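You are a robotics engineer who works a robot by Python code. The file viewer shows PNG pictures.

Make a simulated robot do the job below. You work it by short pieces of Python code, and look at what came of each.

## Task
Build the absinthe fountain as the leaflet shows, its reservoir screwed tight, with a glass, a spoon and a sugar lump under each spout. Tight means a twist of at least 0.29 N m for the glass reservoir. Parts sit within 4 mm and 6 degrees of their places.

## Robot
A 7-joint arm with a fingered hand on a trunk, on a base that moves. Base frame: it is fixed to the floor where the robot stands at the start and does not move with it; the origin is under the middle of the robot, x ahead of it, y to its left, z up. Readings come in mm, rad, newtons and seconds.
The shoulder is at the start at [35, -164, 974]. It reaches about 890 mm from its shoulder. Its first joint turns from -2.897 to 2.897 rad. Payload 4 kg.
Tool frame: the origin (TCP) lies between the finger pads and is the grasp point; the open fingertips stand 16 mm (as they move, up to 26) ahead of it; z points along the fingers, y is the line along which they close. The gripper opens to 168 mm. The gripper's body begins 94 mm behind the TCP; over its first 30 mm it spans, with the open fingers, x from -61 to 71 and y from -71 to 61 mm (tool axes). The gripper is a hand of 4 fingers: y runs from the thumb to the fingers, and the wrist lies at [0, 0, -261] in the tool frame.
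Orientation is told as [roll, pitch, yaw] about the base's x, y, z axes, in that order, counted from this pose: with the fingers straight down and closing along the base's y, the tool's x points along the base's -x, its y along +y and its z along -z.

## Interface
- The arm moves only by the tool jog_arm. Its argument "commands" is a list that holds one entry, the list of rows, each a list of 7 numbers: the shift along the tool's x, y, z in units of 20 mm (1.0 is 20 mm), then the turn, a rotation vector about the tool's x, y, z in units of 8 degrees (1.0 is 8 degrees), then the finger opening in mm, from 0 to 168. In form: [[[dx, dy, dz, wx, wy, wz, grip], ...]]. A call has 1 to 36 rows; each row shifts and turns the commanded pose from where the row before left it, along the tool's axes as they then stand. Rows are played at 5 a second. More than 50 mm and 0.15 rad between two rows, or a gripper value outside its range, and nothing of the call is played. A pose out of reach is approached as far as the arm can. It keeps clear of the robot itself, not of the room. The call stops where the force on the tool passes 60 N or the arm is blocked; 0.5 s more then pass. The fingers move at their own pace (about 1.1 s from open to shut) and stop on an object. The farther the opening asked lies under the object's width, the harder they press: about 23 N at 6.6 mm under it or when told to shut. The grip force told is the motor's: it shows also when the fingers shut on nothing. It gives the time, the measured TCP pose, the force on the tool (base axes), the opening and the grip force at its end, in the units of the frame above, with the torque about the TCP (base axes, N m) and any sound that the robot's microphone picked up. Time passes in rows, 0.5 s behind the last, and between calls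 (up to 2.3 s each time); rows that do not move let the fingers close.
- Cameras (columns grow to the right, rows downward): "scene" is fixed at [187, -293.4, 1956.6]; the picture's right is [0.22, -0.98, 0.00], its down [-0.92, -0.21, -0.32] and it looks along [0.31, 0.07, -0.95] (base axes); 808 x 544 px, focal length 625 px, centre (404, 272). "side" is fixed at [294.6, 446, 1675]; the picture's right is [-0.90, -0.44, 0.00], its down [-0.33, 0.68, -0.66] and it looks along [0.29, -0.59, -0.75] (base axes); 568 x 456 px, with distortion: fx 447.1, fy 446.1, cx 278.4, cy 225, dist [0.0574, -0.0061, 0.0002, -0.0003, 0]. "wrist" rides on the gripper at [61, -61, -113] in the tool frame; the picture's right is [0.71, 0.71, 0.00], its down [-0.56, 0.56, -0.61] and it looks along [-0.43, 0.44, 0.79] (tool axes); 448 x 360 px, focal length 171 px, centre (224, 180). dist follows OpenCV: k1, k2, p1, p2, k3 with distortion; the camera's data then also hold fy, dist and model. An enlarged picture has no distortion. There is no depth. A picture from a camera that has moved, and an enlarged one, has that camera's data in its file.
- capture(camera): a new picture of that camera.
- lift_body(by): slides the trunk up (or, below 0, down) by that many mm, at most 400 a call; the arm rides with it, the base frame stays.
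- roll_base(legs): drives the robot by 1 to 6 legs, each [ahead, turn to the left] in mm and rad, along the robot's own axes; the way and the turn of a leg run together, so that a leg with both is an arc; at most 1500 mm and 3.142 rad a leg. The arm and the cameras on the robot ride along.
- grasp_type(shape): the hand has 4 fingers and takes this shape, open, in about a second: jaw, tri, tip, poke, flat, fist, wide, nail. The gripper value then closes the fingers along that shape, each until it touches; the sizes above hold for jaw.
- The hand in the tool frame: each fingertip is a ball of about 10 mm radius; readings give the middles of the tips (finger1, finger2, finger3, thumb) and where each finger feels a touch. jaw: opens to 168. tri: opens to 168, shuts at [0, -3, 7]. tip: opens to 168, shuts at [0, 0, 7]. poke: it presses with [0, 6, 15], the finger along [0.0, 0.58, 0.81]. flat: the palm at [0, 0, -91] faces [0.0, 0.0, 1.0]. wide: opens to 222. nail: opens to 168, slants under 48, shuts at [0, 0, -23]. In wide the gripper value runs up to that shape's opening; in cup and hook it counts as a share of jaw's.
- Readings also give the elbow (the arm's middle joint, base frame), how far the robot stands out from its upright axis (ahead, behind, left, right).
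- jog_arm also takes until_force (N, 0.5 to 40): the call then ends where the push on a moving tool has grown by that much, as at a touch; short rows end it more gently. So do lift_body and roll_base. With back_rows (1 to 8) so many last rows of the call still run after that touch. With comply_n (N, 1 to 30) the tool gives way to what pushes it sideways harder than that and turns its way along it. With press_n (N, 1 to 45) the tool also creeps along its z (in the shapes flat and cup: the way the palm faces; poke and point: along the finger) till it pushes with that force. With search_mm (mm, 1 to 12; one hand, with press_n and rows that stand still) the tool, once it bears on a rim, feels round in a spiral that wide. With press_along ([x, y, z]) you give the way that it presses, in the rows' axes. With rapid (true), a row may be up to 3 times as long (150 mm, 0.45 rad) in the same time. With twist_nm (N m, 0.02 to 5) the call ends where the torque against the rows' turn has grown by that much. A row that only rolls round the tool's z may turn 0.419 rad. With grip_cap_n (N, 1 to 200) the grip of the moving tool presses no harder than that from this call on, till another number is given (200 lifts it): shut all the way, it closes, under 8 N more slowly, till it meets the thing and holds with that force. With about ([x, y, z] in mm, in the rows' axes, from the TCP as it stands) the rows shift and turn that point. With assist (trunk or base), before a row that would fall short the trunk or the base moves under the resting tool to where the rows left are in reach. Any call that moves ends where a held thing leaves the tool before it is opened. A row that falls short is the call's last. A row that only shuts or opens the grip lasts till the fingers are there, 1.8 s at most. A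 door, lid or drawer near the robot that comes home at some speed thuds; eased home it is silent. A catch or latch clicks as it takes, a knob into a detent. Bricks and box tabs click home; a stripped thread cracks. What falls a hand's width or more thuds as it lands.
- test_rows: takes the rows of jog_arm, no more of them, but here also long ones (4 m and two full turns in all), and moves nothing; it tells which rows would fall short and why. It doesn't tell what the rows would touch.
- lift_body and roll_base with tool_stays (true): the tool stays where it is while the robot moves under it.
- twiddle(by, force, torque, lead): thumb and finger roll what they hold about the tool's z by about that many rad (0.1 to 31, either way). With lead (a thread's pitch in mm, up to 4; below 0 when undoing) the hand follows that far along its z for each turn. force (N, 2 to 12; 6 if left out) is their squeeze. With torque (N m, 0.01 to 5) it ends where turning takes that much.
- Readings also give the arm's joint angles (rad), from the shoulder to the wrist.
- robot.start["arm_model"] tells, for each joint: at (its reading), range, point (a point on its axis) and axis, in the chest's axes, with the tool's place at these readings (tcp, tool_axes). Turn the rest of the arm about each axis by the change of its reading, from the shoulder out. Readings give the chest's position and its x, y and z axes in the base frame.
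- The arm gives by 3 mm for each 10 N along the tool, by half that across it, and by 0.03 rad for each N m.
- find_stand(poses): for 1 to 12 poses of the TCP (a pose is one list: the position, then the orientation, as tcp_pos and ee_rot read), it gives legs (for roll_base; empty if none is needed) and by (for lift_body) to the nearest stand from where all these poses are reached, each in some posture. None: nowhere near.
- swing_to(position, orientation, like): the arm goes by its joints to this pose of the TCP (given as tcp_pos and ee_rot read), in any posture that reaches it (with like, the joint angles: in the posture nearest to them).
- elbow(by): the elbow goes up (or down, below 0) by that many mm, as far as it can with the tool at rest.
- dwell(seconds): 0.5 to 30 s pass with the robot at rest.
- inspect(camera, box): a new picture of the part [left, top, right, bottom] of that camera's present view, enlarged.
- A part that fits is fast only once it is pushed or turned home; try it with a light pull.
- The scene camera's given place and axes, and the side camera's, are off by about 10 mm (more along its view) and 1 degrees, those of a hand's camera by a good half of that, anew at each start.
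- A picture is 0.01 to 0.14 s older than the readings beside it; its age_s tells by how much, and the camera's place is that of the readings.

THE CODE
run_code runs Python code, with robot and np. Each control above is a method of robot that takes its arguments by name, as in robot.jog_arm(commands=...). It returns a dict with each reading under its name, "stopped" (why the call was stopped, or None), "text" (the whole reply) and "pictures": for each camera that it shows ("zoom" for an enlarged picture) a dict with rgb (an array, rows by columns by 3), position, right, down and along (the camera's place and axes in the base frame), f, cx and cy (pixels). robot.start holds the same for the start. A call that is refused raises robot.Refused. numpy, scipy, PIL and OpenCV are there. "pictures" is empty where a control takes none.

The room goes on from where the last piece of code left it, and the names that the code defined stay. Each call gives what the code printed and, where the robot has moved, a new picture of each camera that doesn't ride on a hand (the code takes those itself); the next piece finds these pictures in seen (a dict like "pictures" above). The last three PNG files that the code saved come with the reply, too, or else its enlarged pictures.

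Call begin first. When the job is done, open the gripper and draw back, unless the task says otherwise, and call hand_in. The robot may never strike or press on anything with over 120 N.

Request:
begin()

```text
The code runs in /workdir/runs/start0.
time_s: 0.0
tcp_pos: [230.2, -311.9, 1212.3]
ee_rot: [-0.001, -0.003, 0.001]
force: [0.2, -0.1, -0.1]
moment: [-0.03, 0.02, -0.01]
grip_width: 167.8
grip_force: 0.0
shape: jaw
fingertips: [[92.9, -1.2, 7.8], [0.5, 92.8, 6.8], [-92.4, 0.5, 6.8], [0.0, -93.7, 6.5]]
joint angles: [1.723, -1.077, -0.136, 1.265, 0.0, 2.011, -2.217]
elbow: [35.7, -164.1, 1319.4]
trunk travel left (down, up): [-538.0, 52.0]
robot x, y, heading: [5.6, -0.3, 0.002]
stands out: [335.0, 255.0, 267.0, 416.0]
chest position: [0.5, -0.2, 1052.5]
chest axes: [[1.0, 0.0, 0.0], [0.0, 1.0, 0.0001], [0.0, -0.0001, 1.0]]
at 0 s; pictures: scene, side
```

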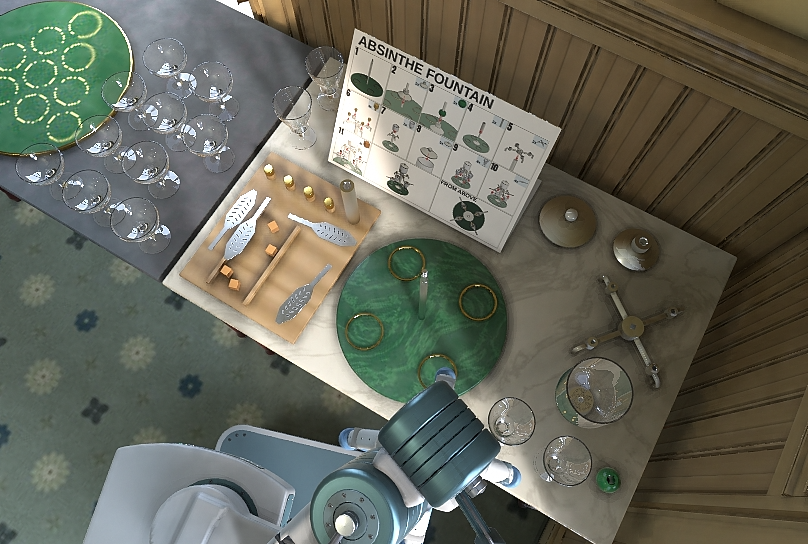

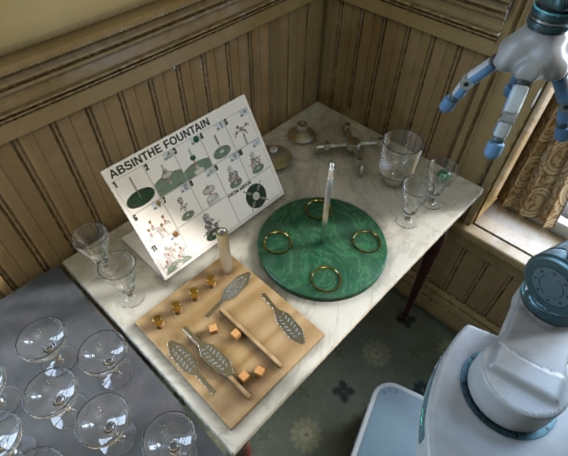

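```python
from PIL import Image
import json
print(robot.start.keys())
print(robot.start['arm_model'])
for k,v in robot.start['pictures'].items():
    print(k,{a:b for a,b in v.items() if a!='rgb'})
r=robot.inspect(camera='scene',box=[320,20,570,260])
p=r['pictures']['zoom']; print(p['rgb'].shape,{a:b for a,b in p.items() if a!='rgb'})
Image.fromarray(p['rgb']).save('a.png')
r=robot.inspect(camera='side',box=[90,85,300,290])
p=r['pictures']['zoom']; print(p['rgb'].shape)
Image.fromarray(p['rgb']).save('b.png')
```

```text
dict_keys(['stopped', 'text', 'time_s', 'tcp_pos', 'ee_rot', 'force', 'moment', 'grip_width', 'grip_force', 'shape', 'fingertips', 'joint angles', 'elbow', 'trunk travel left (down, up)', 'robot x, y, heading', 'stands out', 'chest position', 'chest axes', 'pictures', 'arm_model'])
{'at': [1.72247, -1.07687, -0.13631, 1.26606, -0.00017, 2.00992, -2.21639], 'range': [[-2.86234, 2.86234], [-2.35619, 2.35619], [-1.46608, 2.05949], [0.03491, 2.56563], [-1.46608, 1.46608], [-2.00713, 2.00713], [-3.00197, 3.00197]], 'point': [[60.0, 0.1, -159.7], [35.0, -164.0, -79.7], [35.0, -164.0, 0.1], [35.0, -164.0, 264.8], [175.5, -269.9, 387.6], [229.6, -310.6, 419.5], [229.7, -310.7, 349.5]], 'axis': [[0.0, -0.0001, -1.0], [0.0, -0.0001, -1.0], [0.6017, 0.7987, -0.0001], [0.6017, 0.7987, -0.0001], [0.3408, -0.2569, -0.9044], [0.6016, 0.7988, -0.0001], [0.0014, -0.0012, -1.0]], 'slides': [False, False, False, False, False, False, False], 'tcp': [230.0, -310.9, 158.8], 'tool_axes': [[-1.0, -0.0001, -0.0014], [-0.0001, 1.0, -0.0012], [0.0014, -0.0012, -1.0]]}
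scene {'position': array([ 187. , -293.4, 1956.6]), 'right': array([ 0.2209, -0.9753,  0.    ]), 'down': array([-0.9232, -0.2091, -0.3226]), 'along': array([ 0.3146,  0.0713, -0.9465]), 'f': 624.7, 'cx': 404.0, 'cy': 272.0, 'age_s': 0.078}
wrist {'position': array([ 169.2, -370.3, 1326.1]), 'right': array([-0.7079,  0.7063, -0.0012]), 'down': array([0.5561, 0.5585, 0.6155]), 'along': array([ 0.4354,  0.435 , -0.7882]), 'f': 171.0, 'cx': 224.0, 'cy': 180.0, 'age_s': 0.016}
side {'position': array([ 294.6,  446. , 1675. ]), 'right': array([-0.8965, -0.4431,  0.    ]), 'down': array([-0.3338,  0.6753, -0.6576]), 'along': array([ 0.2914, -0.5896, -0.7533]), 'f': 447.1, 'cx': 278.4, 'cy': 225.0, 'fy': 446.1, 'dist': array([ 0.0574, -0.0061,  0.0002, -0.0003,  0.    ]), 'model': 'radial', 'age_s': 0.116}
(544, 808, 3) {'position': array([ 187. , -293.4, 1956.6]), 'right': array([ 0.2209, -0.9753,  0.    ]), 'down': array([-0.9232, -0.2091, -0.3226]), 'along': array([ 0.3146,  0.0713, -0.9465]), 'f': 1416.1, 'cx': 311.1, 'cy': 571.2, 'age_s': 0.078}
(453, 568, 3)
at 0 s; pictures: a.png, b.png
```

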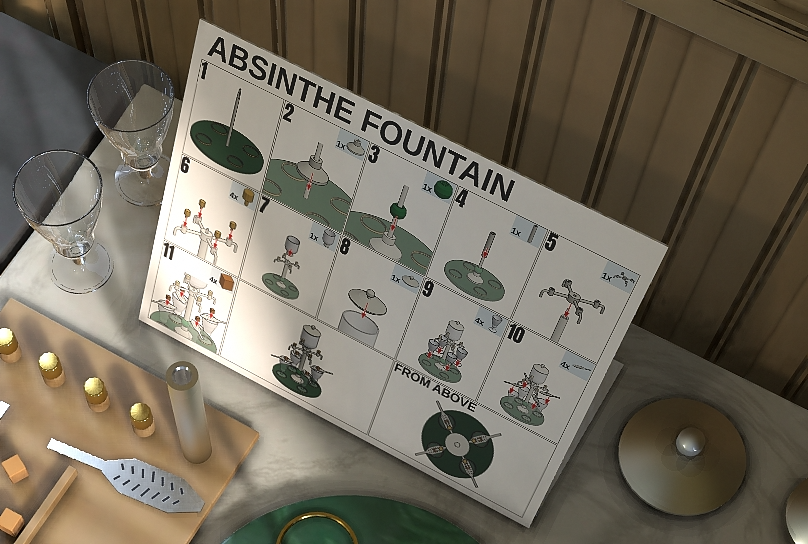

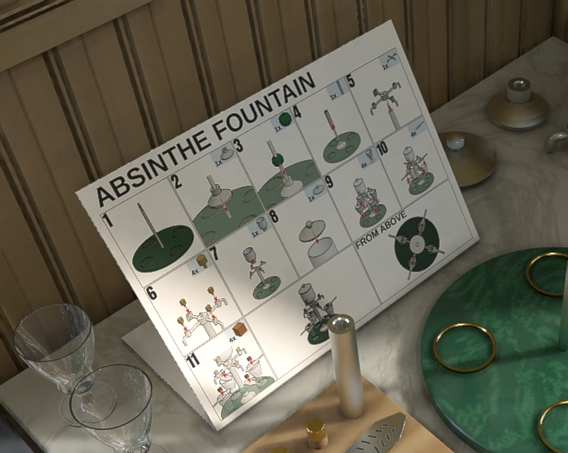

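```python
import cv2
def zoom(cam,box,name=None):
    r=robot.inspect(camera=cam,box=[int(b) for b in box])
    p=r['pictures']['zoom']
    if name: Image.fromarray(p['rgb']).save(name)
    return p
def ray(p,u,v):
    x=(u-p['cx'])/p['f']; y=(v-p['cy'])/p.get('fy',p['f'])
    if 'dist' in p and p['dist'] is not None:
        K=np.array([[p['f'],0,p['cx']],[0,p.get('fy',p['f']),p['cy']],[0,0,1.]])
        q=cv2.undistortPoints(np.array([[[u,v]]],float),K,np.array(p['dist'],float))[0,0]
        x,y=q
    d=np.array(p['along'])+x*np.array(p['right'])+y*np.array(p['down'])
    return np.array(p['position'],float),d/np.linalg.norm(d)
def proj(p,X):
    X=np.atleast_2d(X)-np.array(p['position'])
    x=X@np.array(p['right']);y=X@np.array(p['down']);z=X@np.array(p['along'])
    x=x/z;y=y/z
    if 'dist' in p and p['dist'] is not None:
        k1,k2,p1,p2,k3=p['dist'];r2=x*x+y*y
        rad=1+k1*r2+k2*r2*r2+k3*r2**3
        x,y=x*rad+2*p1*x*y+p2*(r2+2*x*x),y*rad+p1*(r2+2*y*y)+2*p2*x*y
    return np.c_[p['f']*x+p['cx'],p.get('fy',p['f'])*y+p['cy']]
p1=zoom('scene',[335,55,455,135],'a.png')
p2=zoom('scene',[440,90,560,190],'b.png')
p3=zoom('scene',[325,110,460,200],'c.png')
```

```text
at 0 s; pictures: a.png, b.png, c.png
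```

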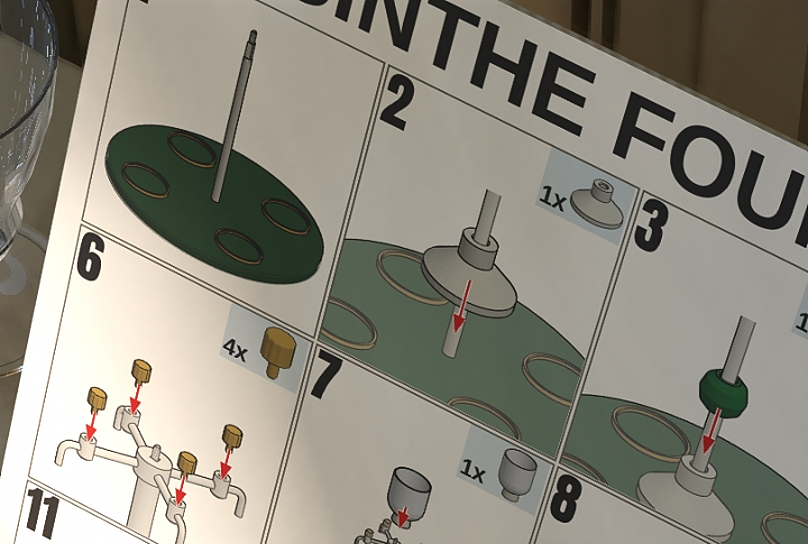

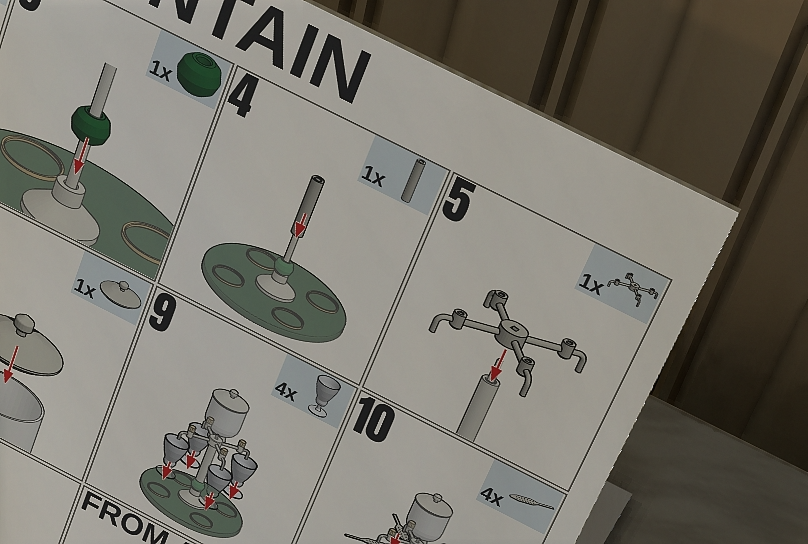

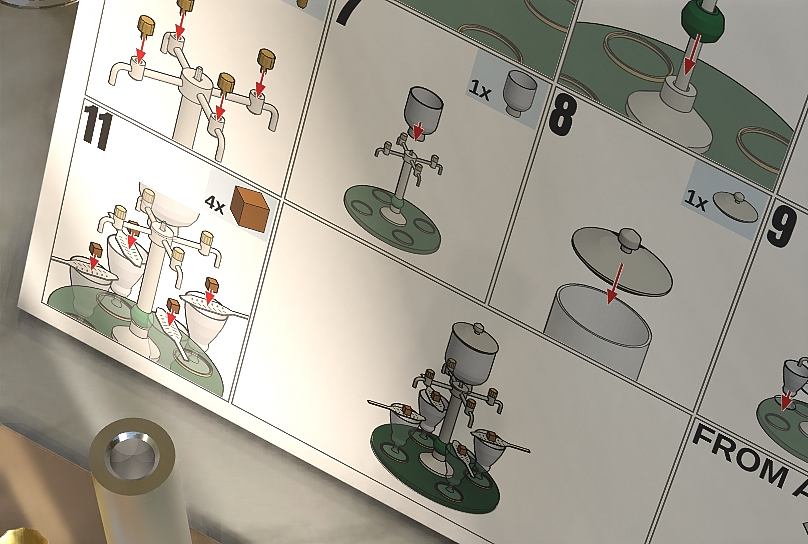

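```python
p1=zoom('scene',[430,165,550,245],'a.png')
p2=zoom('scene',[195,150,395,340],'b.png')
p3=zoom('scene',[480,180,720,500],'c.png')
```

```text
at 0 s; pictures: a.png, b.png, c.png
```

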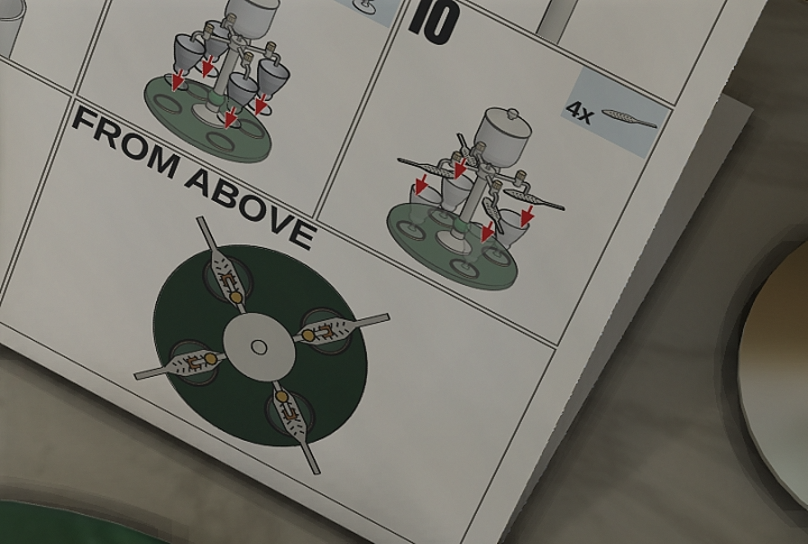

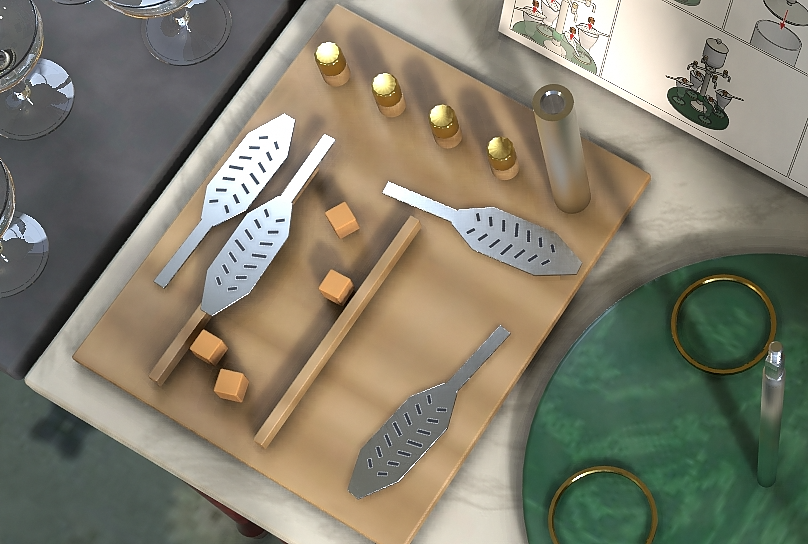

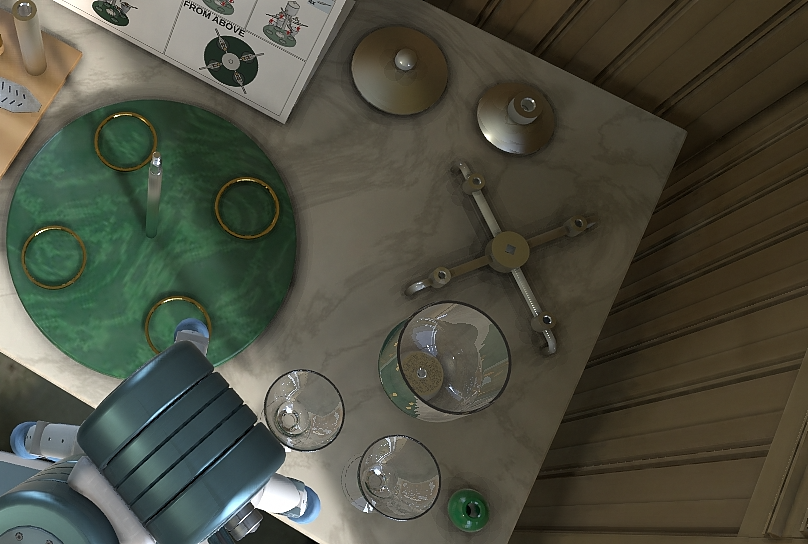

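```python
p1=zoom('side',[130,220,330,430],'a.png')
p2=zoom('side',[255,150,395,305],'b.png')
p3=zoom('side',[265,105,475,235],'c.png')
```

```text
at 0 s; pictures: a.png, b.png, c.png
```

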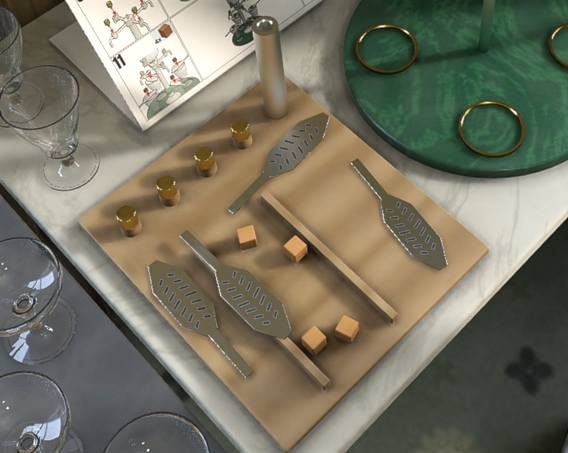

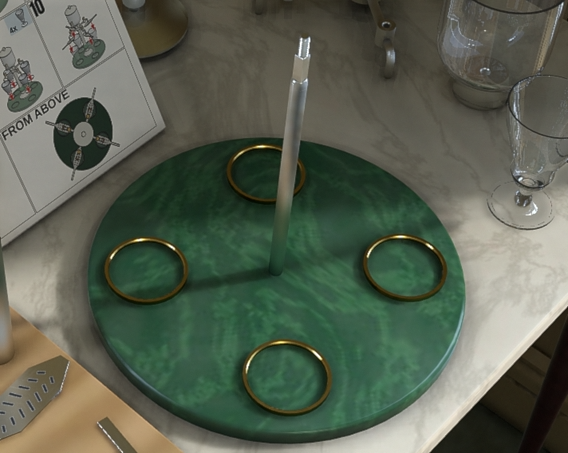

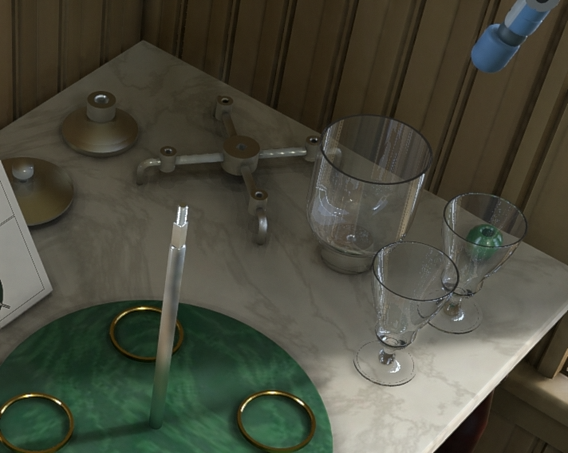

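```python
def tri(*rs):
    A=np.zeros((3,3));b=np.zeros(3)
    for o,d in rs:
        M=np.eye(3)-np.outer(d,d);A+=M;b+=M@o
    X=np.linalg.solve(A,b)
    return X,[float(np.linalg.norm((np.eye(3)-np.outer(d,d))@(X-o))) for o,d in rs]
def onz(r,z):
    o,d=r; return o+d*(z-o[2])/d[2]
np.set_printoptions(precision=1,suppress=True,linewidth=160)
S0=robot.start['pictures']['scene'];D0=robot.start['pictures']['side']
pts={'rod top':((425,271),(332,163)),'rod base':((421,316),(324,237)),
'table far corner':((737,256),(317,101)),'table near left':((162,282),(232,456)),
'ringL':((364,331),(326,278)),'ringF':((407,263),(277,241)),'ringR':((478,302),(320,208)),'ringN':((438,372),(366,241)),
'tube top':((347,185),(222,232)),'lidknob':((571,214),(276,150)),'foot top':((642,242),(302,124)),'cross':((632,327),(354,146)),
'ball':((609,481),(443,174)),'res top':((600,390),(402,141)),'glass1 top':((511,421),(418,187)),'glass2 top':((567,461),(443,166)),
'glass3 top':((324,63),(90,237)),'glass4 top':((292,103),(117,266)),'key1':((268,168),(158,319)),'key4':((328,201),(210,279)),
'tray near':((293,342),(231,429)),}
for k,(a,b) in pts.items():
    print(k,*tri(ray(S0,*a),ray(D0,*b)))
Image.fromarray(robot.start['pictures']['wrist']['rgb']).resize((896,720),Image.LANCZOS).save('a.png')
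```

```text
rod top [ 507.4 -255.7 1041.8] [7.153314716379689, 7.153314716379473]
rod base [ 503.6 -257.4  792.9] [9.353999789234164, 9.353999789233873]
table far corner [ 780.1 -862.6  754.1] [7.811596364521067, 7.8115963645209625]
table near left [468.5 275.5 743. ] [8.088778048826274, 8.088778048826036]
ringL [ 454.7 -155.5  774.1] [9.343732282670768, 9.343732282670793]
ringF [ 610.9 -205.6  774.3] [10.304403510295103, 10.304403510295073]
ringR [ 558.2 -360.   778.6] [7.800887929628715, 7.800887929628585]
ringN [ 407.8 -312.   770. ] [8.092952092831096, 8.0929520928311]
tube top [684.  -73.4 914.4] [7.255972506344876, 7.255972506344644]
lidknob [ 771.4 -508.5  797.8] [3.2861882165936387, 3.286188216593538]
foot top [ 745.8 -653.8  802.6] [8.637923024787682, 8.6379230247877]
cross [ 572.5 -661.9  772.7] [4.021729749708152, 4.021729749708187]
ball [ 285.9 -652.3  773. ] [11.138634984318854, 11.138634984318943]
res top [ 416.9 -582.1  899.3] [9.850409620932853, 9.85040962093275]
glass1 top [ 334.  -447.4  878.9] [7.739600052201502, 7.739600052201424]
glass2 top [ 293.2 -547.6  884.3] [10.73943835192148, 10.739438351921413]
glass3 top [958.6  49.9 883.1] [8.005852174332023, 8.00585217433179]
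glass4 top [851.9  87.3 882.8] [7.860612072876841, 7.860612072877301]
key1 [740.9 121.8 797. ] [7.381172154382924, 7.381172154382633]
key4 [697.2 -19.1 793.2] [7.442866324613814, 7.442866324613871]
tray near [557.1 109.5 208.2] [63.6831108542155, 63.68311085421532]
at 0 s; pictures: a.png
```

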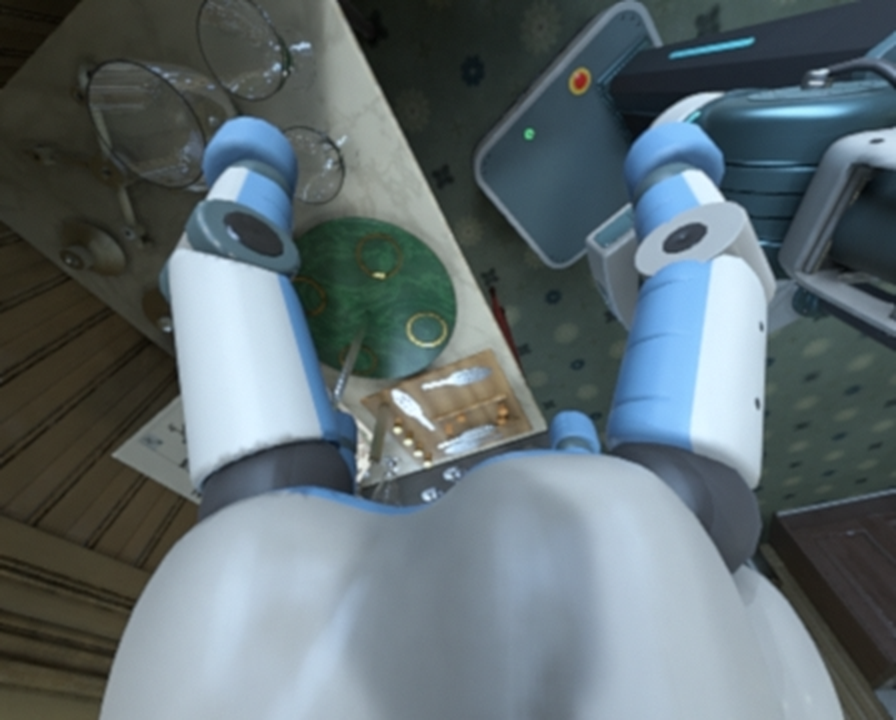

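```python
import time
from scipy.spatial.transform import Rotation as Rot
R0=np.diag([-1.,1,-1])
def Rof(rpy): return Rot.from_euler('xyz',rpy).as_matrix()@R0
def rpyof(R): return Rot.from_matrix(R@R0.T).as_euler('xyz')
ST={'r':robot.start,'grip':168.0}
def upd(r):
    ST['r']=r; return r
def pose():
    r=ST['r']; return np.array(r['tcp_pos'],float),Rof(r['ee_rot'])
def rows_between(p0,Ra,p1,Rb,grip,step=25.,astep=0.10,n=None):
    rv=Rot.from_matrix(Ra.T@Rb).as_rotvec()
    if n is None: n=int(max(1,np.ceil(np.linalg.norm(p1-p0)/step),np.ceil(np.linalg.norm(rv)/astep)))
    rows=[];R=Ra.copy();dR=Rot.from_rotvec(rv/n).as_matrix()
    for i in range(n):
        d=R.T@((p1-p0)/n)
        rows.append([*(d/20.),*(np.degrees(rv/n)/8.),float(grip)])
        R=R@dR
    return [[float(x) for x in r] for r in rows]
def brief(r):
    print('t',r['time_s'],'pos',np.array(r['tcp_pos']),'rot',np.round(r['ee_rot'],3).tolist(),'F',np.array(r['force']),'M',r['moment'],'w',r['grip_width'],'gf',r['grip_force'],'stop',r['stopped'])
p,R=pose()
rows=rows_between(p,R,np.array([400,-250,1212.]),Rof([0,0,0]),168)
print(robot.test_rows(commands=[rows])['text'])
r=upd(robot.jog_arm(commands=[rows]));print(r['text']);print(r.keys(), r['pictures'].keys())
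```

```text
every row is in reach
fingertips at the last pose, as now bent (base frame): [[307.0, -249.0, 1205.0], [400.0, -157.0, 1205.0], [493.0, -250.0, 1205.0], [399.0, -343.0, 1205.0]]
time_s: 2.3
tcp_pos: [400.5, -249.3, 1210.5]
ee_rot: [0.001, -0.003, 0.001]
force: [0.7, -0.3, -0.4]
moment: [0.01, 0.01, 0.0]
grip_width: 167.8
grip_force: 0.1
shape: jaw
fingertips: [[92.9, -1.2, 7.8], [0.5, 92.8, 6.8], [-92.4, 0.5, 6.8], [0.0, -93.7, 6.5]]
joint angles: [0.827, -0.316, -0.075, 1.206, 0.0, 2.009, -2.082]
elbow: [188.1, -131.4, 1316.5]
joints allow a turn about the tool's z of: [5.411, -1.047]
trunk travel left (down, up): [-538.0, 52.0]
robot x, y, heading: [5.6, -0.3, 0.002]
stands out: [505.0, 255.0, 267.0, 355.0]
chest position: [0.7, 0.1, 1052.3]
chest axes: [[1.0, 0.0, -0.0003], [0.0, 1.0, -0.0002], [0.0003, 0.0002, 1.0]]
dict_keys(['stopped', 'text', 'time_s', 'tcp_pos', 'ee_rot', 'force', 'moment', 'grip_width', 'grip_force', 'shape', 'fingertips', 'joint angles', 'elbow', "joints allow a turn about the tool's z of", 'trunk travel left (down, up)', 'robot x, y, heading', 'stands out', 'chest position', 'chest axes', 'pictures']) dict_keys([])
at 2 s; pictures: scene, side
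```

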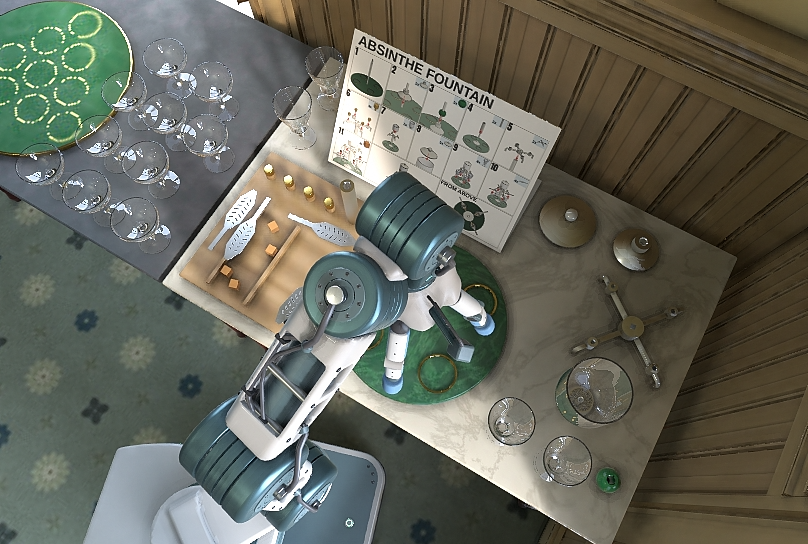

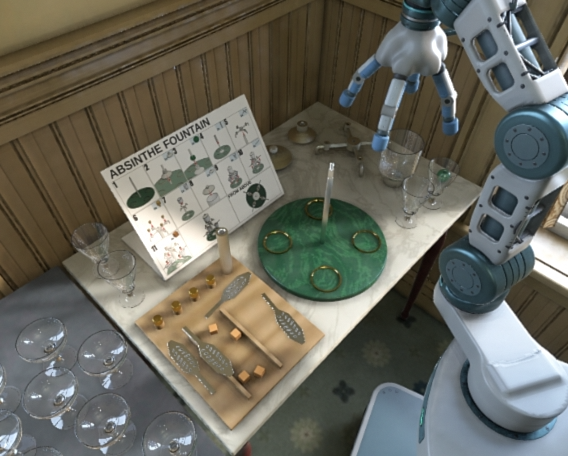

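```python
def grip(g,n=1,**kw):
    ST['grip']=g
    return upd(robot.jog_arm(commands=[[[0,0,0,0,0,0,float(g)]]*n],**kw))
ims=[]
TIPS={}
for sh in ['jaw','tri','tip','nail']:
    r=upd(robot.grasp_type(shape=sh))
    row=[]
    for g in [168,100,60,40,20,0]:
        r=grip(g,2,grip_cap_n=20)
        TIPS[sh,g]=r['fingertips']
        print(sh,g,r['grip_width'],r['grip_force'],r['fingertips'])
        if g in (168,40,0):
            row.append(zoom('side',[320,0,500,170])['rgb'][:,50:520])
    ims.append(np.hstack(row))
Image.fromarray(np.vstack(ims[:2])).save('a.png')
Image.fromarray(np.vstack(ims[2:])).save('b.png')
```

```text
jaw 168 167.8 0.1 [[92.9, -1.2, 7.8], [0.5, 92.8, 6.8], [-92.4, 0.5, 6.8], [0.0, -93.7, 6.5]]
jaw 100 98.6 0.1 [[59.3, -0.1, 6.7], [-0.4, 59.5, 6.6], [-58.9, -0.7, 6.7], [0.7, -59.1, 6.6]]
jaw 60 58.5 0.1 [[38.8, 0.3, 7.1], [-0.1, 38.4, 6.8], [-38.9, 0.4, 7.1], [0.1, -38.6, 6.8]]
jaw 40 38.2 0.1 [[22.1, -0.6, 4.4], [0.2, 22.7, 3.8], [-22.3, -0.2, 4.0], [0.4, -24.0, 5.7]]
jaw 20 20.5 0.1 [[18.0, -0.8, 6.5], [0.4, 18.0, 6.4], [-17.9, -0.1, 6.4], [-0.2, -18.8, 6.1]]
jaw 0 0.1 20.0 [[9.7, -0.2, 7.5], [-0.8, 9.0, 6.8], [-10.0, -0.3, 7.0], [-0.3, -9.8, 7.0]]
tri 168 167.8 0.1 [[94.3, 0.7, 7.0], [0.4, 94.3, 6.9], [-94.2, -0.4, 7.7], [-0.6, -92.3, 7.3]]
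tri 100 98.8 0.2 [[59.4, 0.4, 7.5], [0.3, 59.3, 6.9], [-58.8, -0.5, 7.5], [0.4, -58.9, 6.1]]
tri 60 60.5 0.1 [[38.8, 1.1, 5.4], [0.0, 39.6, 5.8], [-38.9, -0.2, 5.6], [0.2, -39.2, 7.5]]
tri 40 38.5 0.0 [[29.2, 0.6, 6.6], [0.3, 28.5, 7.4], [-29.2, 0.1, 7.2], [0.0, -29.2, 7.2]]
tri 20 20.2 0.1 [[19.4, 0.1, 6.4], [0.6, 17.3, 6.0], [-19.3, -0.1, 6.2], [0.2, -18.7, 6.4]]
tri 0 0.0 20.1 [[11.2, 0.2, 6.7], [0.5, 7.4, 6.4], [-10.6, 0.1, 6.8], [-0.3, -8.2, 7.1]]
tip 168 168.1 0.0 [[123.1, 0.2, -12.0], [0.5, 93.4, 7.6], [-122.6, 0.3, -11.5], [0.7, -93.4, 6.6]]
tip 100 99.1 0.3 [[123.7, 0.3, -13.2], [-0.1, 58.6, 6.4], [-123.7, 0.4, -12.4], [0.1, -58.8, 6.9]]
tip 60 59.1 0.1 [[123.7, 0.3, -13.2], [0.4, 38.4, 7.6], [-123.7, 0.4, -12.4], [-0.3, -39.1, 7.9]]
tip 40 40.3 0.0 [[123.7, 0.3, -13.2], [0.7, 28.0, 6.2], [-123.7, 0.4, -12.4], [-0.1, -27.7, 6.5]]
tip 20 18.7 0.2 [[123.7, 0.3, -13.2], [0.5, 17.7, 6.2], [-123.7, 0.4, -12.4], [0.4, -18.7, 7.3]]
tip 0 0.0 20.0 [[114.4, 0.5, -4.7], [-0.1, 8.1, 6.8], [-114.3, -0.7, -4.0], [0.2, -5.2, 5.9]]
nail 168 167.8 0.0 [[124.7, 0.3, -12.8], [0.0, 94.1, 7.0], [-123.8, 0.0, -12.8], [-0.4, -94.7, 7.0]]
nail 100 99.5 0.1 [[124.0, -0.2, -11.6], [0.2, 59.4, 6.8], [-124.2, 0.1, -12.2], [-0.7, -59.1, 6.6]]
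nail 60 60.3 0.0 [[122.8, 0.0, -11.6], [-0.4, 38.6, -8.1], [-123.1, 0.2, -11.9], [0.0, -38.4, -7.3]]
nail 40 40.3 0.1 [[123.7, 0.0, -12.9], [-0.3, 28.7, -23.9], [-123.8, -0.5, -13.1], [0.3, -30.2, -22.9]]
nail 20 20.1 0.0 [[124.0, 0.4, -12.5], [0.7, 19.3, -22.8], [-123.6, 0.7, -12.1], [-0.6, -19.9, -23.5]]
nail 0 0.0 20.3 [[114.6, -0.4, -4.1], [0.2, 7.6, -23.8], [-115.0, -0.5, -4.5], [-0.1, -5.7, -24.0]]
at 40 s; pictures: scene, side, a.png, b.png
```

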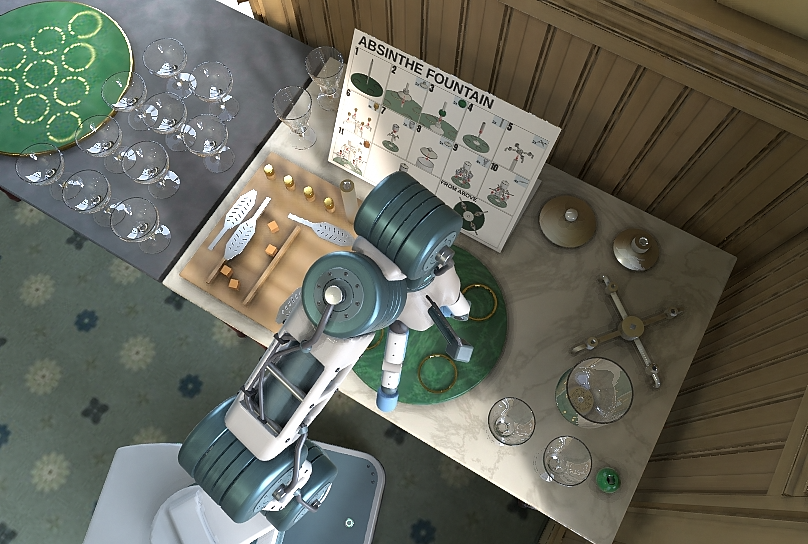

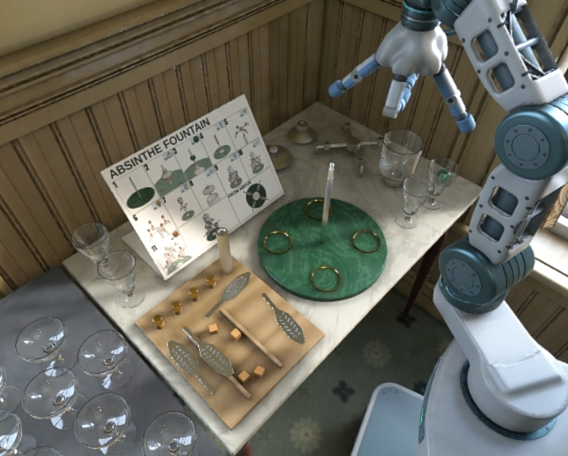

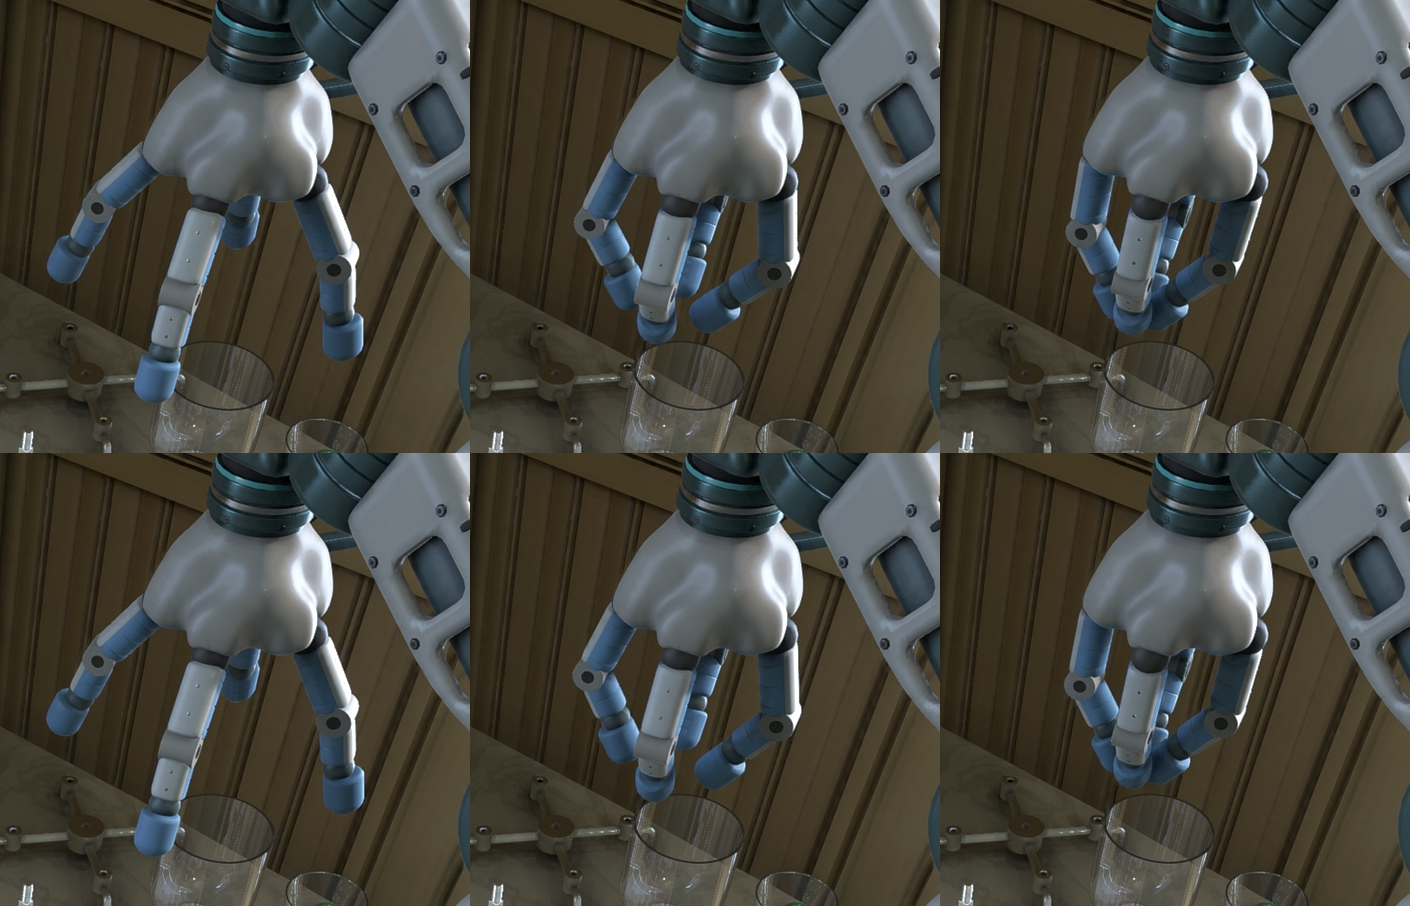

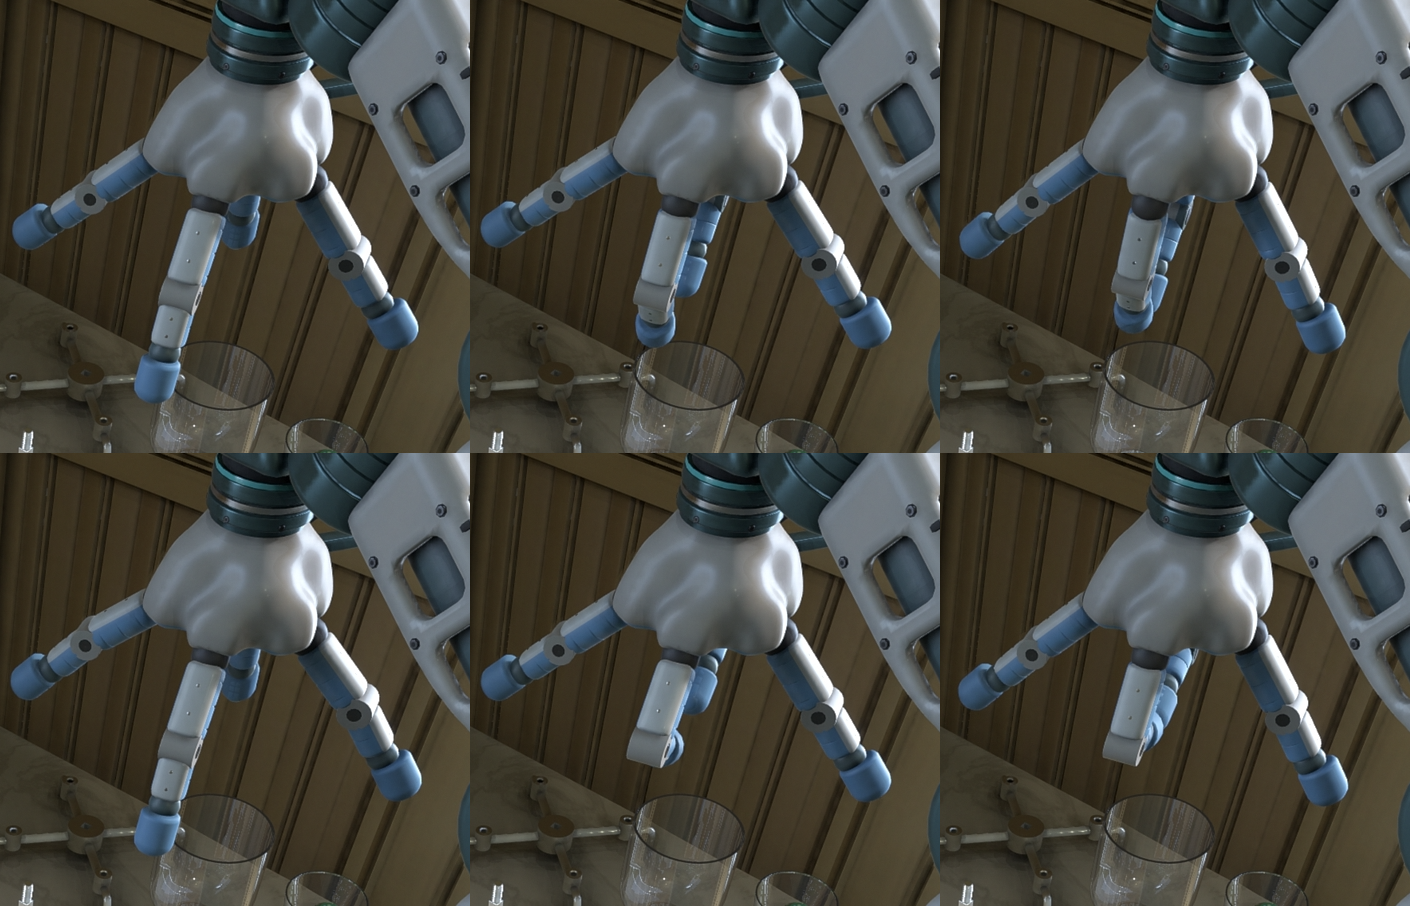

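```python
def move(p1,R1=None,g=None,step=25.,astep=0.10,settle=0,quiet=False,**kw):
    p,R=pose()
    if R1 is None: R1=R
    if g is None: g=ST['grip']
    ST['grip']=g
    rows=rows_between(p,R,np.array(p1,float),R1,g,step,astep)+[[0,0,0,0,0,0,float(g)]]*settle
    for i in range(0,len(rows),36):
        r=upd(robot.jog_arm(commands=[rows[i:i+36]],**kw))
        if r['stopped']: break
    if not quiet: brief(r)
    return r
r=upd(robot.grasp_type(shape='jaw'))
for sh in ['poke','flat','fist','wide']:
    r=upd(robot.grasp_type(shape=sh)); print(sh,r['grip_width'],r['fingertips'])
    for g in [100,40,0]:
        try:
            r=grip(g,2); print(sh,g,r['grip_width'],r['grip_force'],r['fingertips'])
        except Exception as e: print(e)
r=upd(robot.grasp_type(shape='jaw'))
grip(20,2)
move([150,-360,1212],Rof([0,0,0]))
print(ST['r']['joint angles'])
t=time.time()
TIL={'scene':[],'side':[]}
for x in range(150,740,180):
    for y in range(20,500,120):
        TIL['scene'].append(zoom('scene',[x,y,min(x+202,808),min(y+136,544)]))
for x in range(50,480,120):
    for y in range(85,440,95):
        TIL['side'].append(zoom('side',[x,y,min(x+142,568),min(y+114,456)]))
print(time.time()-t,[p['f'] for p in TIL['scene']][:3],[p['f'] for p in TIL['side']][:3], TIL['side'][0].keys())
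print(TIL['side'][0]['along'].tolist(),TIL['side'][5]['along'].tolist(),TIL['side'][0]['cx'],TIL['side'][0]['cy'])
w=robot.capture(camera='wrist')['pictures']['wrist']
Image.fromarray(w['rgb']).resize((896,720),Image.LANCZOS).save('a.png')
```

```text
poke 0.4 [[20.8, -0.1, -25.9], [-0.1, 20.4, -23.0], [-19.9, 0.1, -25.2], [0.3, 4.8, 4.7]]
poke 100 0.4 0.1 [[21.4, -0.4, -25.8], [0.7, 20.7, -26.3], [-21.6, -0.5, -26.5], [-0.1, -0.2, 7.1]]
poke 40 0.4 0.0 [[21.4, -0.4, -25.8], [0.7, 20.7, -26.3], [-21.6, -0.5, -26.5], [-0.1, -0.2, 7.1]]
poke 0 0.4 0.0 [[21.4, -0.4, -25.8], [0.7, 20.7, -26.3], [-21.6, -0.5, -26.5], [-0.1, -0.2, 7.1]]
flat 160.5 [[25.9, 0.2, 16.5], [1.1, 33.9, 18.1], [-26.1, -0.2, 15.8], [0.1, 22.8, -4.2]]
flat 100 0.1 0.1 [[27.2, 0.3, 16.6], [0.2, 35.7, 18.9], [-26.7, -0.5, 17.4], [0.1, 22.8, -4.2]]
flat 40 0.1 0.0 [[27.2, 0.3, 16.6], [0.2, 35.7, 18.9], [-26.7, -0.5, 17.4], [0.1, 22.8, -4.2]]
flat 0 0.1 0.1 [[27.2, 0.3, 16.6], [0.2, 35.7, 18.9], [-26.7, -0.5, 17.4], [0.1, 22.8, -4.2]]
fist 0.1 [[6.2, 0.0, 9.1], [-0.4, 15.8, 13.2], [-6.9, 0.2, 8.8], [-0.6, 10.9, -3.9]]
fist 100 0.1 0.1 [[6.3, -0.1, 3.0], [0.2, 16.1, 8.7], [-5.8, -0.6, 2.7], [0.4, 10.3, -8.0]]
fist 40 0.1 0.1 [[6.3, -0.1, 3.0], [0.2, 16.1, 8.7], [-5.8, -0.6, 2.7], [0.4, 10.3, -8.0]]
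fist 0 0.1 0.1 [[6.3, -0.1, 3.0], [0.2, 16.1, 8.7], [-5.8, -0.6, 2.7], [0.4, 10.3, -8.0]]
wide 195.1 [[94.9, -0.5, 5.6], [0.3, 97.2, 4.3], [-94.9, -0.6, 4.8], [-0.2, -112.8, -4.1]]
wide 100 99.4 0.1 [[58.7, -0.2, 7.2], [-0.2, 59.1, 7.2], [-58.5, 0.4, 6.9], [-0.4, -58.8, 7.0]]
wide 40 40.2 0.0 [[29.6, -0.4, 5.7], [0.1, 29.3, 7.0], [-28.7, 0.2, 6.0], [0.0, -29.1, 7.5]]
wide 0 0.2 20.2 [[12.0, -0.2, 7.8], [0.2, 7.5, 7.9], [-12.1, -0.1, 8.3], [0.3, -7.5, 7.0]]
t 92.4 pos [ 194.9 -339.8 1211.2] rot [-0.001, -0.003, 0.001] F [0.5 0.1 0.3] M [0.0, -0.01, -0.01] w 19.5 gf 0.1 stop None
[1.78, -0.974, -0.133, 1.265, 0.002, 2.007, -2.379]
33.29519462585449 [2499.0, 2499.0, 2499.0] [1784.1, 1779.1, 1785.4] dict_keys(['position', 'right', 'down', 'along', 'f', 'cx', 'cy', 'age_s', 'rgb'])
[0.2914, -0.5896, -0.7533] [0.2914, -0.5896, -0.7533] 904.0 555.8
at 92 s; pictures: scene, side, a.png
```

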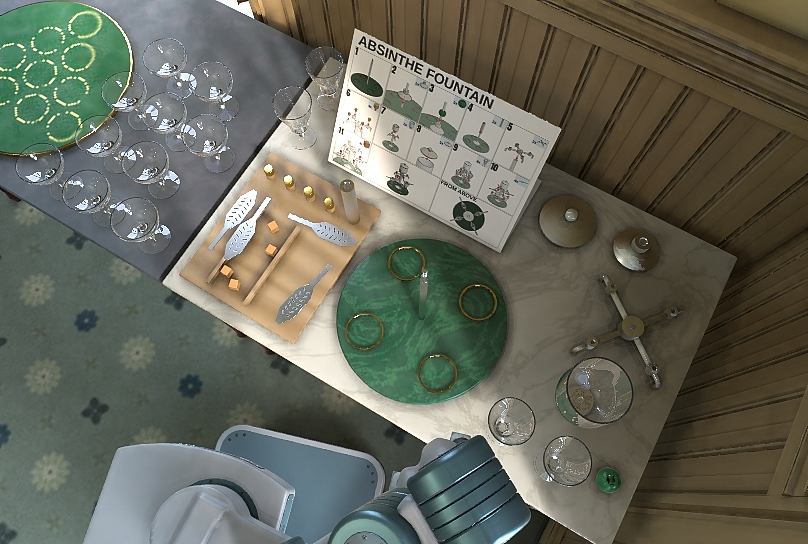

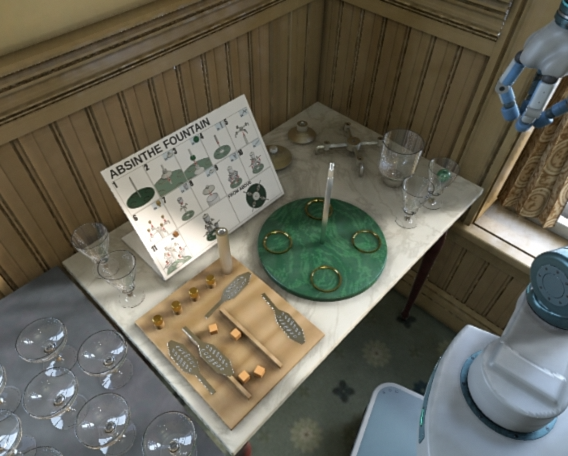

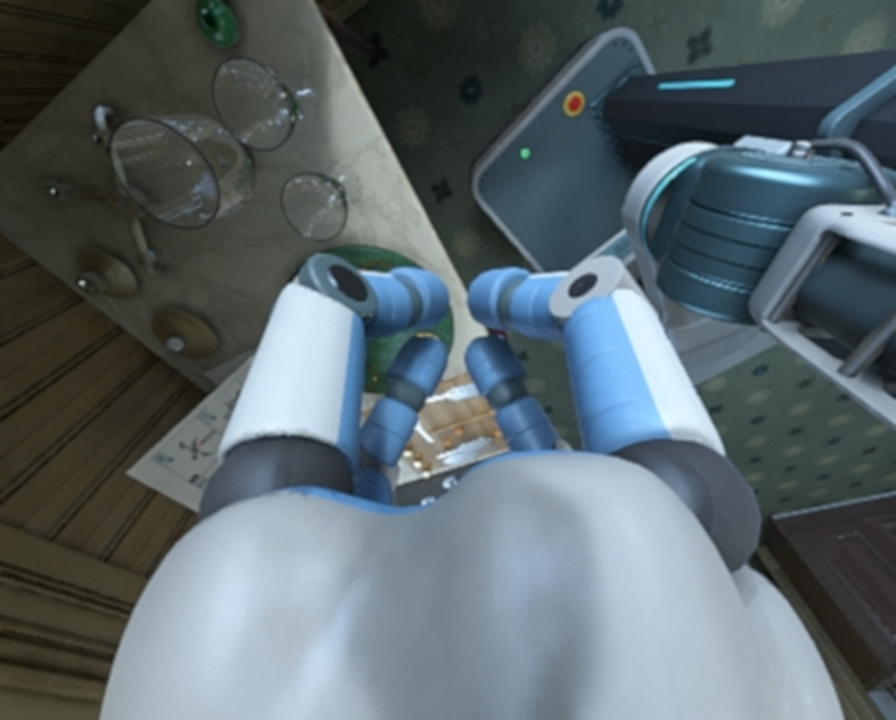

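```python
AM=robot.start['arm_model']
Q0=np.array(AM['at']);QR=np.array(AM['range']);PT=np.array(AM['point']);AX=np.array(AM['axis']);AX/=np.linalg.norm(AX,axis=1)[:,None]
TCP0=np.array(AM['tcp']);RT0=np.array(AM['tool_axes']).T
def rotm(a,t):
    x,y,z=a;c=np.cos(t);s=np.sin(t);C=1-c
    return np.array([[c+x*x*C,x*y*C-z*s,x*z*C+y*s],[y*x*C+z*s,c+y*y*C,y*z*C-x*s],[z*x*C-y*s,z*y*C+x*s,c+z*z*C]])
def chest():
    r=ST['r'];return np.array(r['chest position'],float),np.array(r['chest axes'],float).T
def fk(q,ch=None):
    cp,cR=ch if ch is not None else chest()
    R=cR.copy();t=cp.copy();P=[];A=[]
    for i in range(7):
        P.append(R@PT[i]+t);A.append(R@AX[i])
        Ri=rotm(AX[i],q[i]-Q0[i]);t=t+R@(PT[i]-Ri@PT[i]);R=R@Ri
    return R@TCP0+t,R@RT0,np.array(P),np.array(A)
p,R,P,A=fk(ST['r']['joint angles']);print(p,np.round(rpyof(R),3).tolist(),ST['r']['tcp_pos'],P[3],ST['r']['elbow'])
CAL=[]
def calshot():
    r=ST['r'];d={'p':pose()[0],'R':pose()[1],'tips':np.array(r['fingertips'])}
    d['w0']=robot.capture(camera='wrist')['pictures']['wrist']
    d['w']=[zoom('wrist',b) for b in ([0,0,186,150],[131,0,317,150],[262,0,448,150],[140,110,308,245])]
    tips=d['p']+d['tips']@d['R'].T
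    for cam,c0,W,H in (('scene',S0,808,544),('side',D0,568,456)):
        uv=proj(c0,np.vstack([tips,d['p']-60*d['R'][:,2]]));lo=np.maximum(uv.min(0)-25,0);hi=np.minimum(uv.max(0)+25,[W,H])
        if (hi-lo).min()>20: d[cam]=zoom(cam,[*lo,*hi])
    CAL.append(d);return d
r=upd(robot.grasp_type(shape='jaw'));ST['grip']=168
for pos,rp in [([380,-300,1190],[0,0,0]),([450,-200,1150],[0,-0.25,-0.5]),([520,-50,1120],[0.1,-0.2,-1.0]),([480,-450,1100],[0,-0.3,-0.8])]:
    if pos[2]<1150: 
        move([*(pose()[0][:2]),1170],quiet=True); move([pos[0],pos[1],1170],Rof(rp),quiet=True)
    r=move(pos,Rof(rp),settle=2); calshot()
    p,R,P,A=fk(r['joint angles']);print('   fk',p,r['joint angles'])
Image.fromarray(np.vstack([np.hstack([d['w0']['rgb'] for d in CAL[:2]]),np.hstack([d['w0']['rgb'] for d in CAL[2:4]])])).save('a.png')
print({k:(np.array(v).tolist()) for k,v in CAL[-1]['w0'].items() if k!='rgb'})
print({k:(np.array(v).tolist()) for k,v in CAL[-1]['w'][0].items() if k!='rgb'})
```

```text
[ 195.9 -339.6 1210.8] [-0.001, -0.003, 0.0] [194.9, -339.8, 1211.2] [  26.5 -163.1 1317.3] [27.8, -165.3, 1320.1]
t 95.5 pos [ 381.  -299.4 1188.9] rot [0.0, 0.006, -0.003] F [ 0.6 -0.3  0.8] M [0.0, 0.01, 0.01] w 167.4 gf 0.1 stop None
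   fk [ 381.2 -299.7 1187.7] [1.36, -0.913, 0.113, 1.079, -0.009, 1.953, -2.007]
t 97.5 pos [ 448.4 -198.9 1150.3] rot [0.002, -0.249, -0.495] F [ 0.4  0.3 -0.6] M [0.02, -0.01, 0.03] w 167.4 gf 0.0 stop None
   fk [ 449.1 -200.8 1151. ] [1.159, -0.812, 0.052, 1.267, -1.426, 1.607, -0.002]
t 101.2 pos [ 520.4  -48.3 1119.9] rot [0.097, -0.201, -0.995] F [-0.8  0.   0.3] M [-0.01, 0.0, -0.02] w 167.4 gf 0.1 stop None
   fk [ 519.8  -48.3 1120.8] [0.834, -0.93, 0.253, 1.126, -1.485, 1.702, 0.983]
t 107.2 pos [ 478.4 -450.4 1100.1] rot [0.002, -0.301, -0.804] F [-1.3 -0.6  0.5] M [-0.03, 0.01, 0.01] w 167.4 gf 0.1 stop None
   fk [ 478.3 -450.3 1099.9] [1.344, -0.545, 0.625, 0.644, -1.265, 1.571, -0.3]
{'position': [372.2, -425.0, 1190.8], 'right': [0.0418, 0.9772, -0.2078], 'down': [0.6434, 0.1328, 0.754], 'along': [0.7644, -0.1652, -0.6232], 'f': 171.0, 'cx': 224.0, 'cy': 180.0, 'age_s': 0.033}
{'position': [372.2, -425.0, 1190.8], 'right': [0.0418, 0.9772, -0.2078], 'down': [0.6434, 0.1328, 0.754], 'along': [0.7644, -0.1652, -0.6232], 'f': 410.5, 'cx': 537.6, 'cy': 432.0, 'age_s': 0.033}
at 107 s; pictures: scene, side, a.png
```

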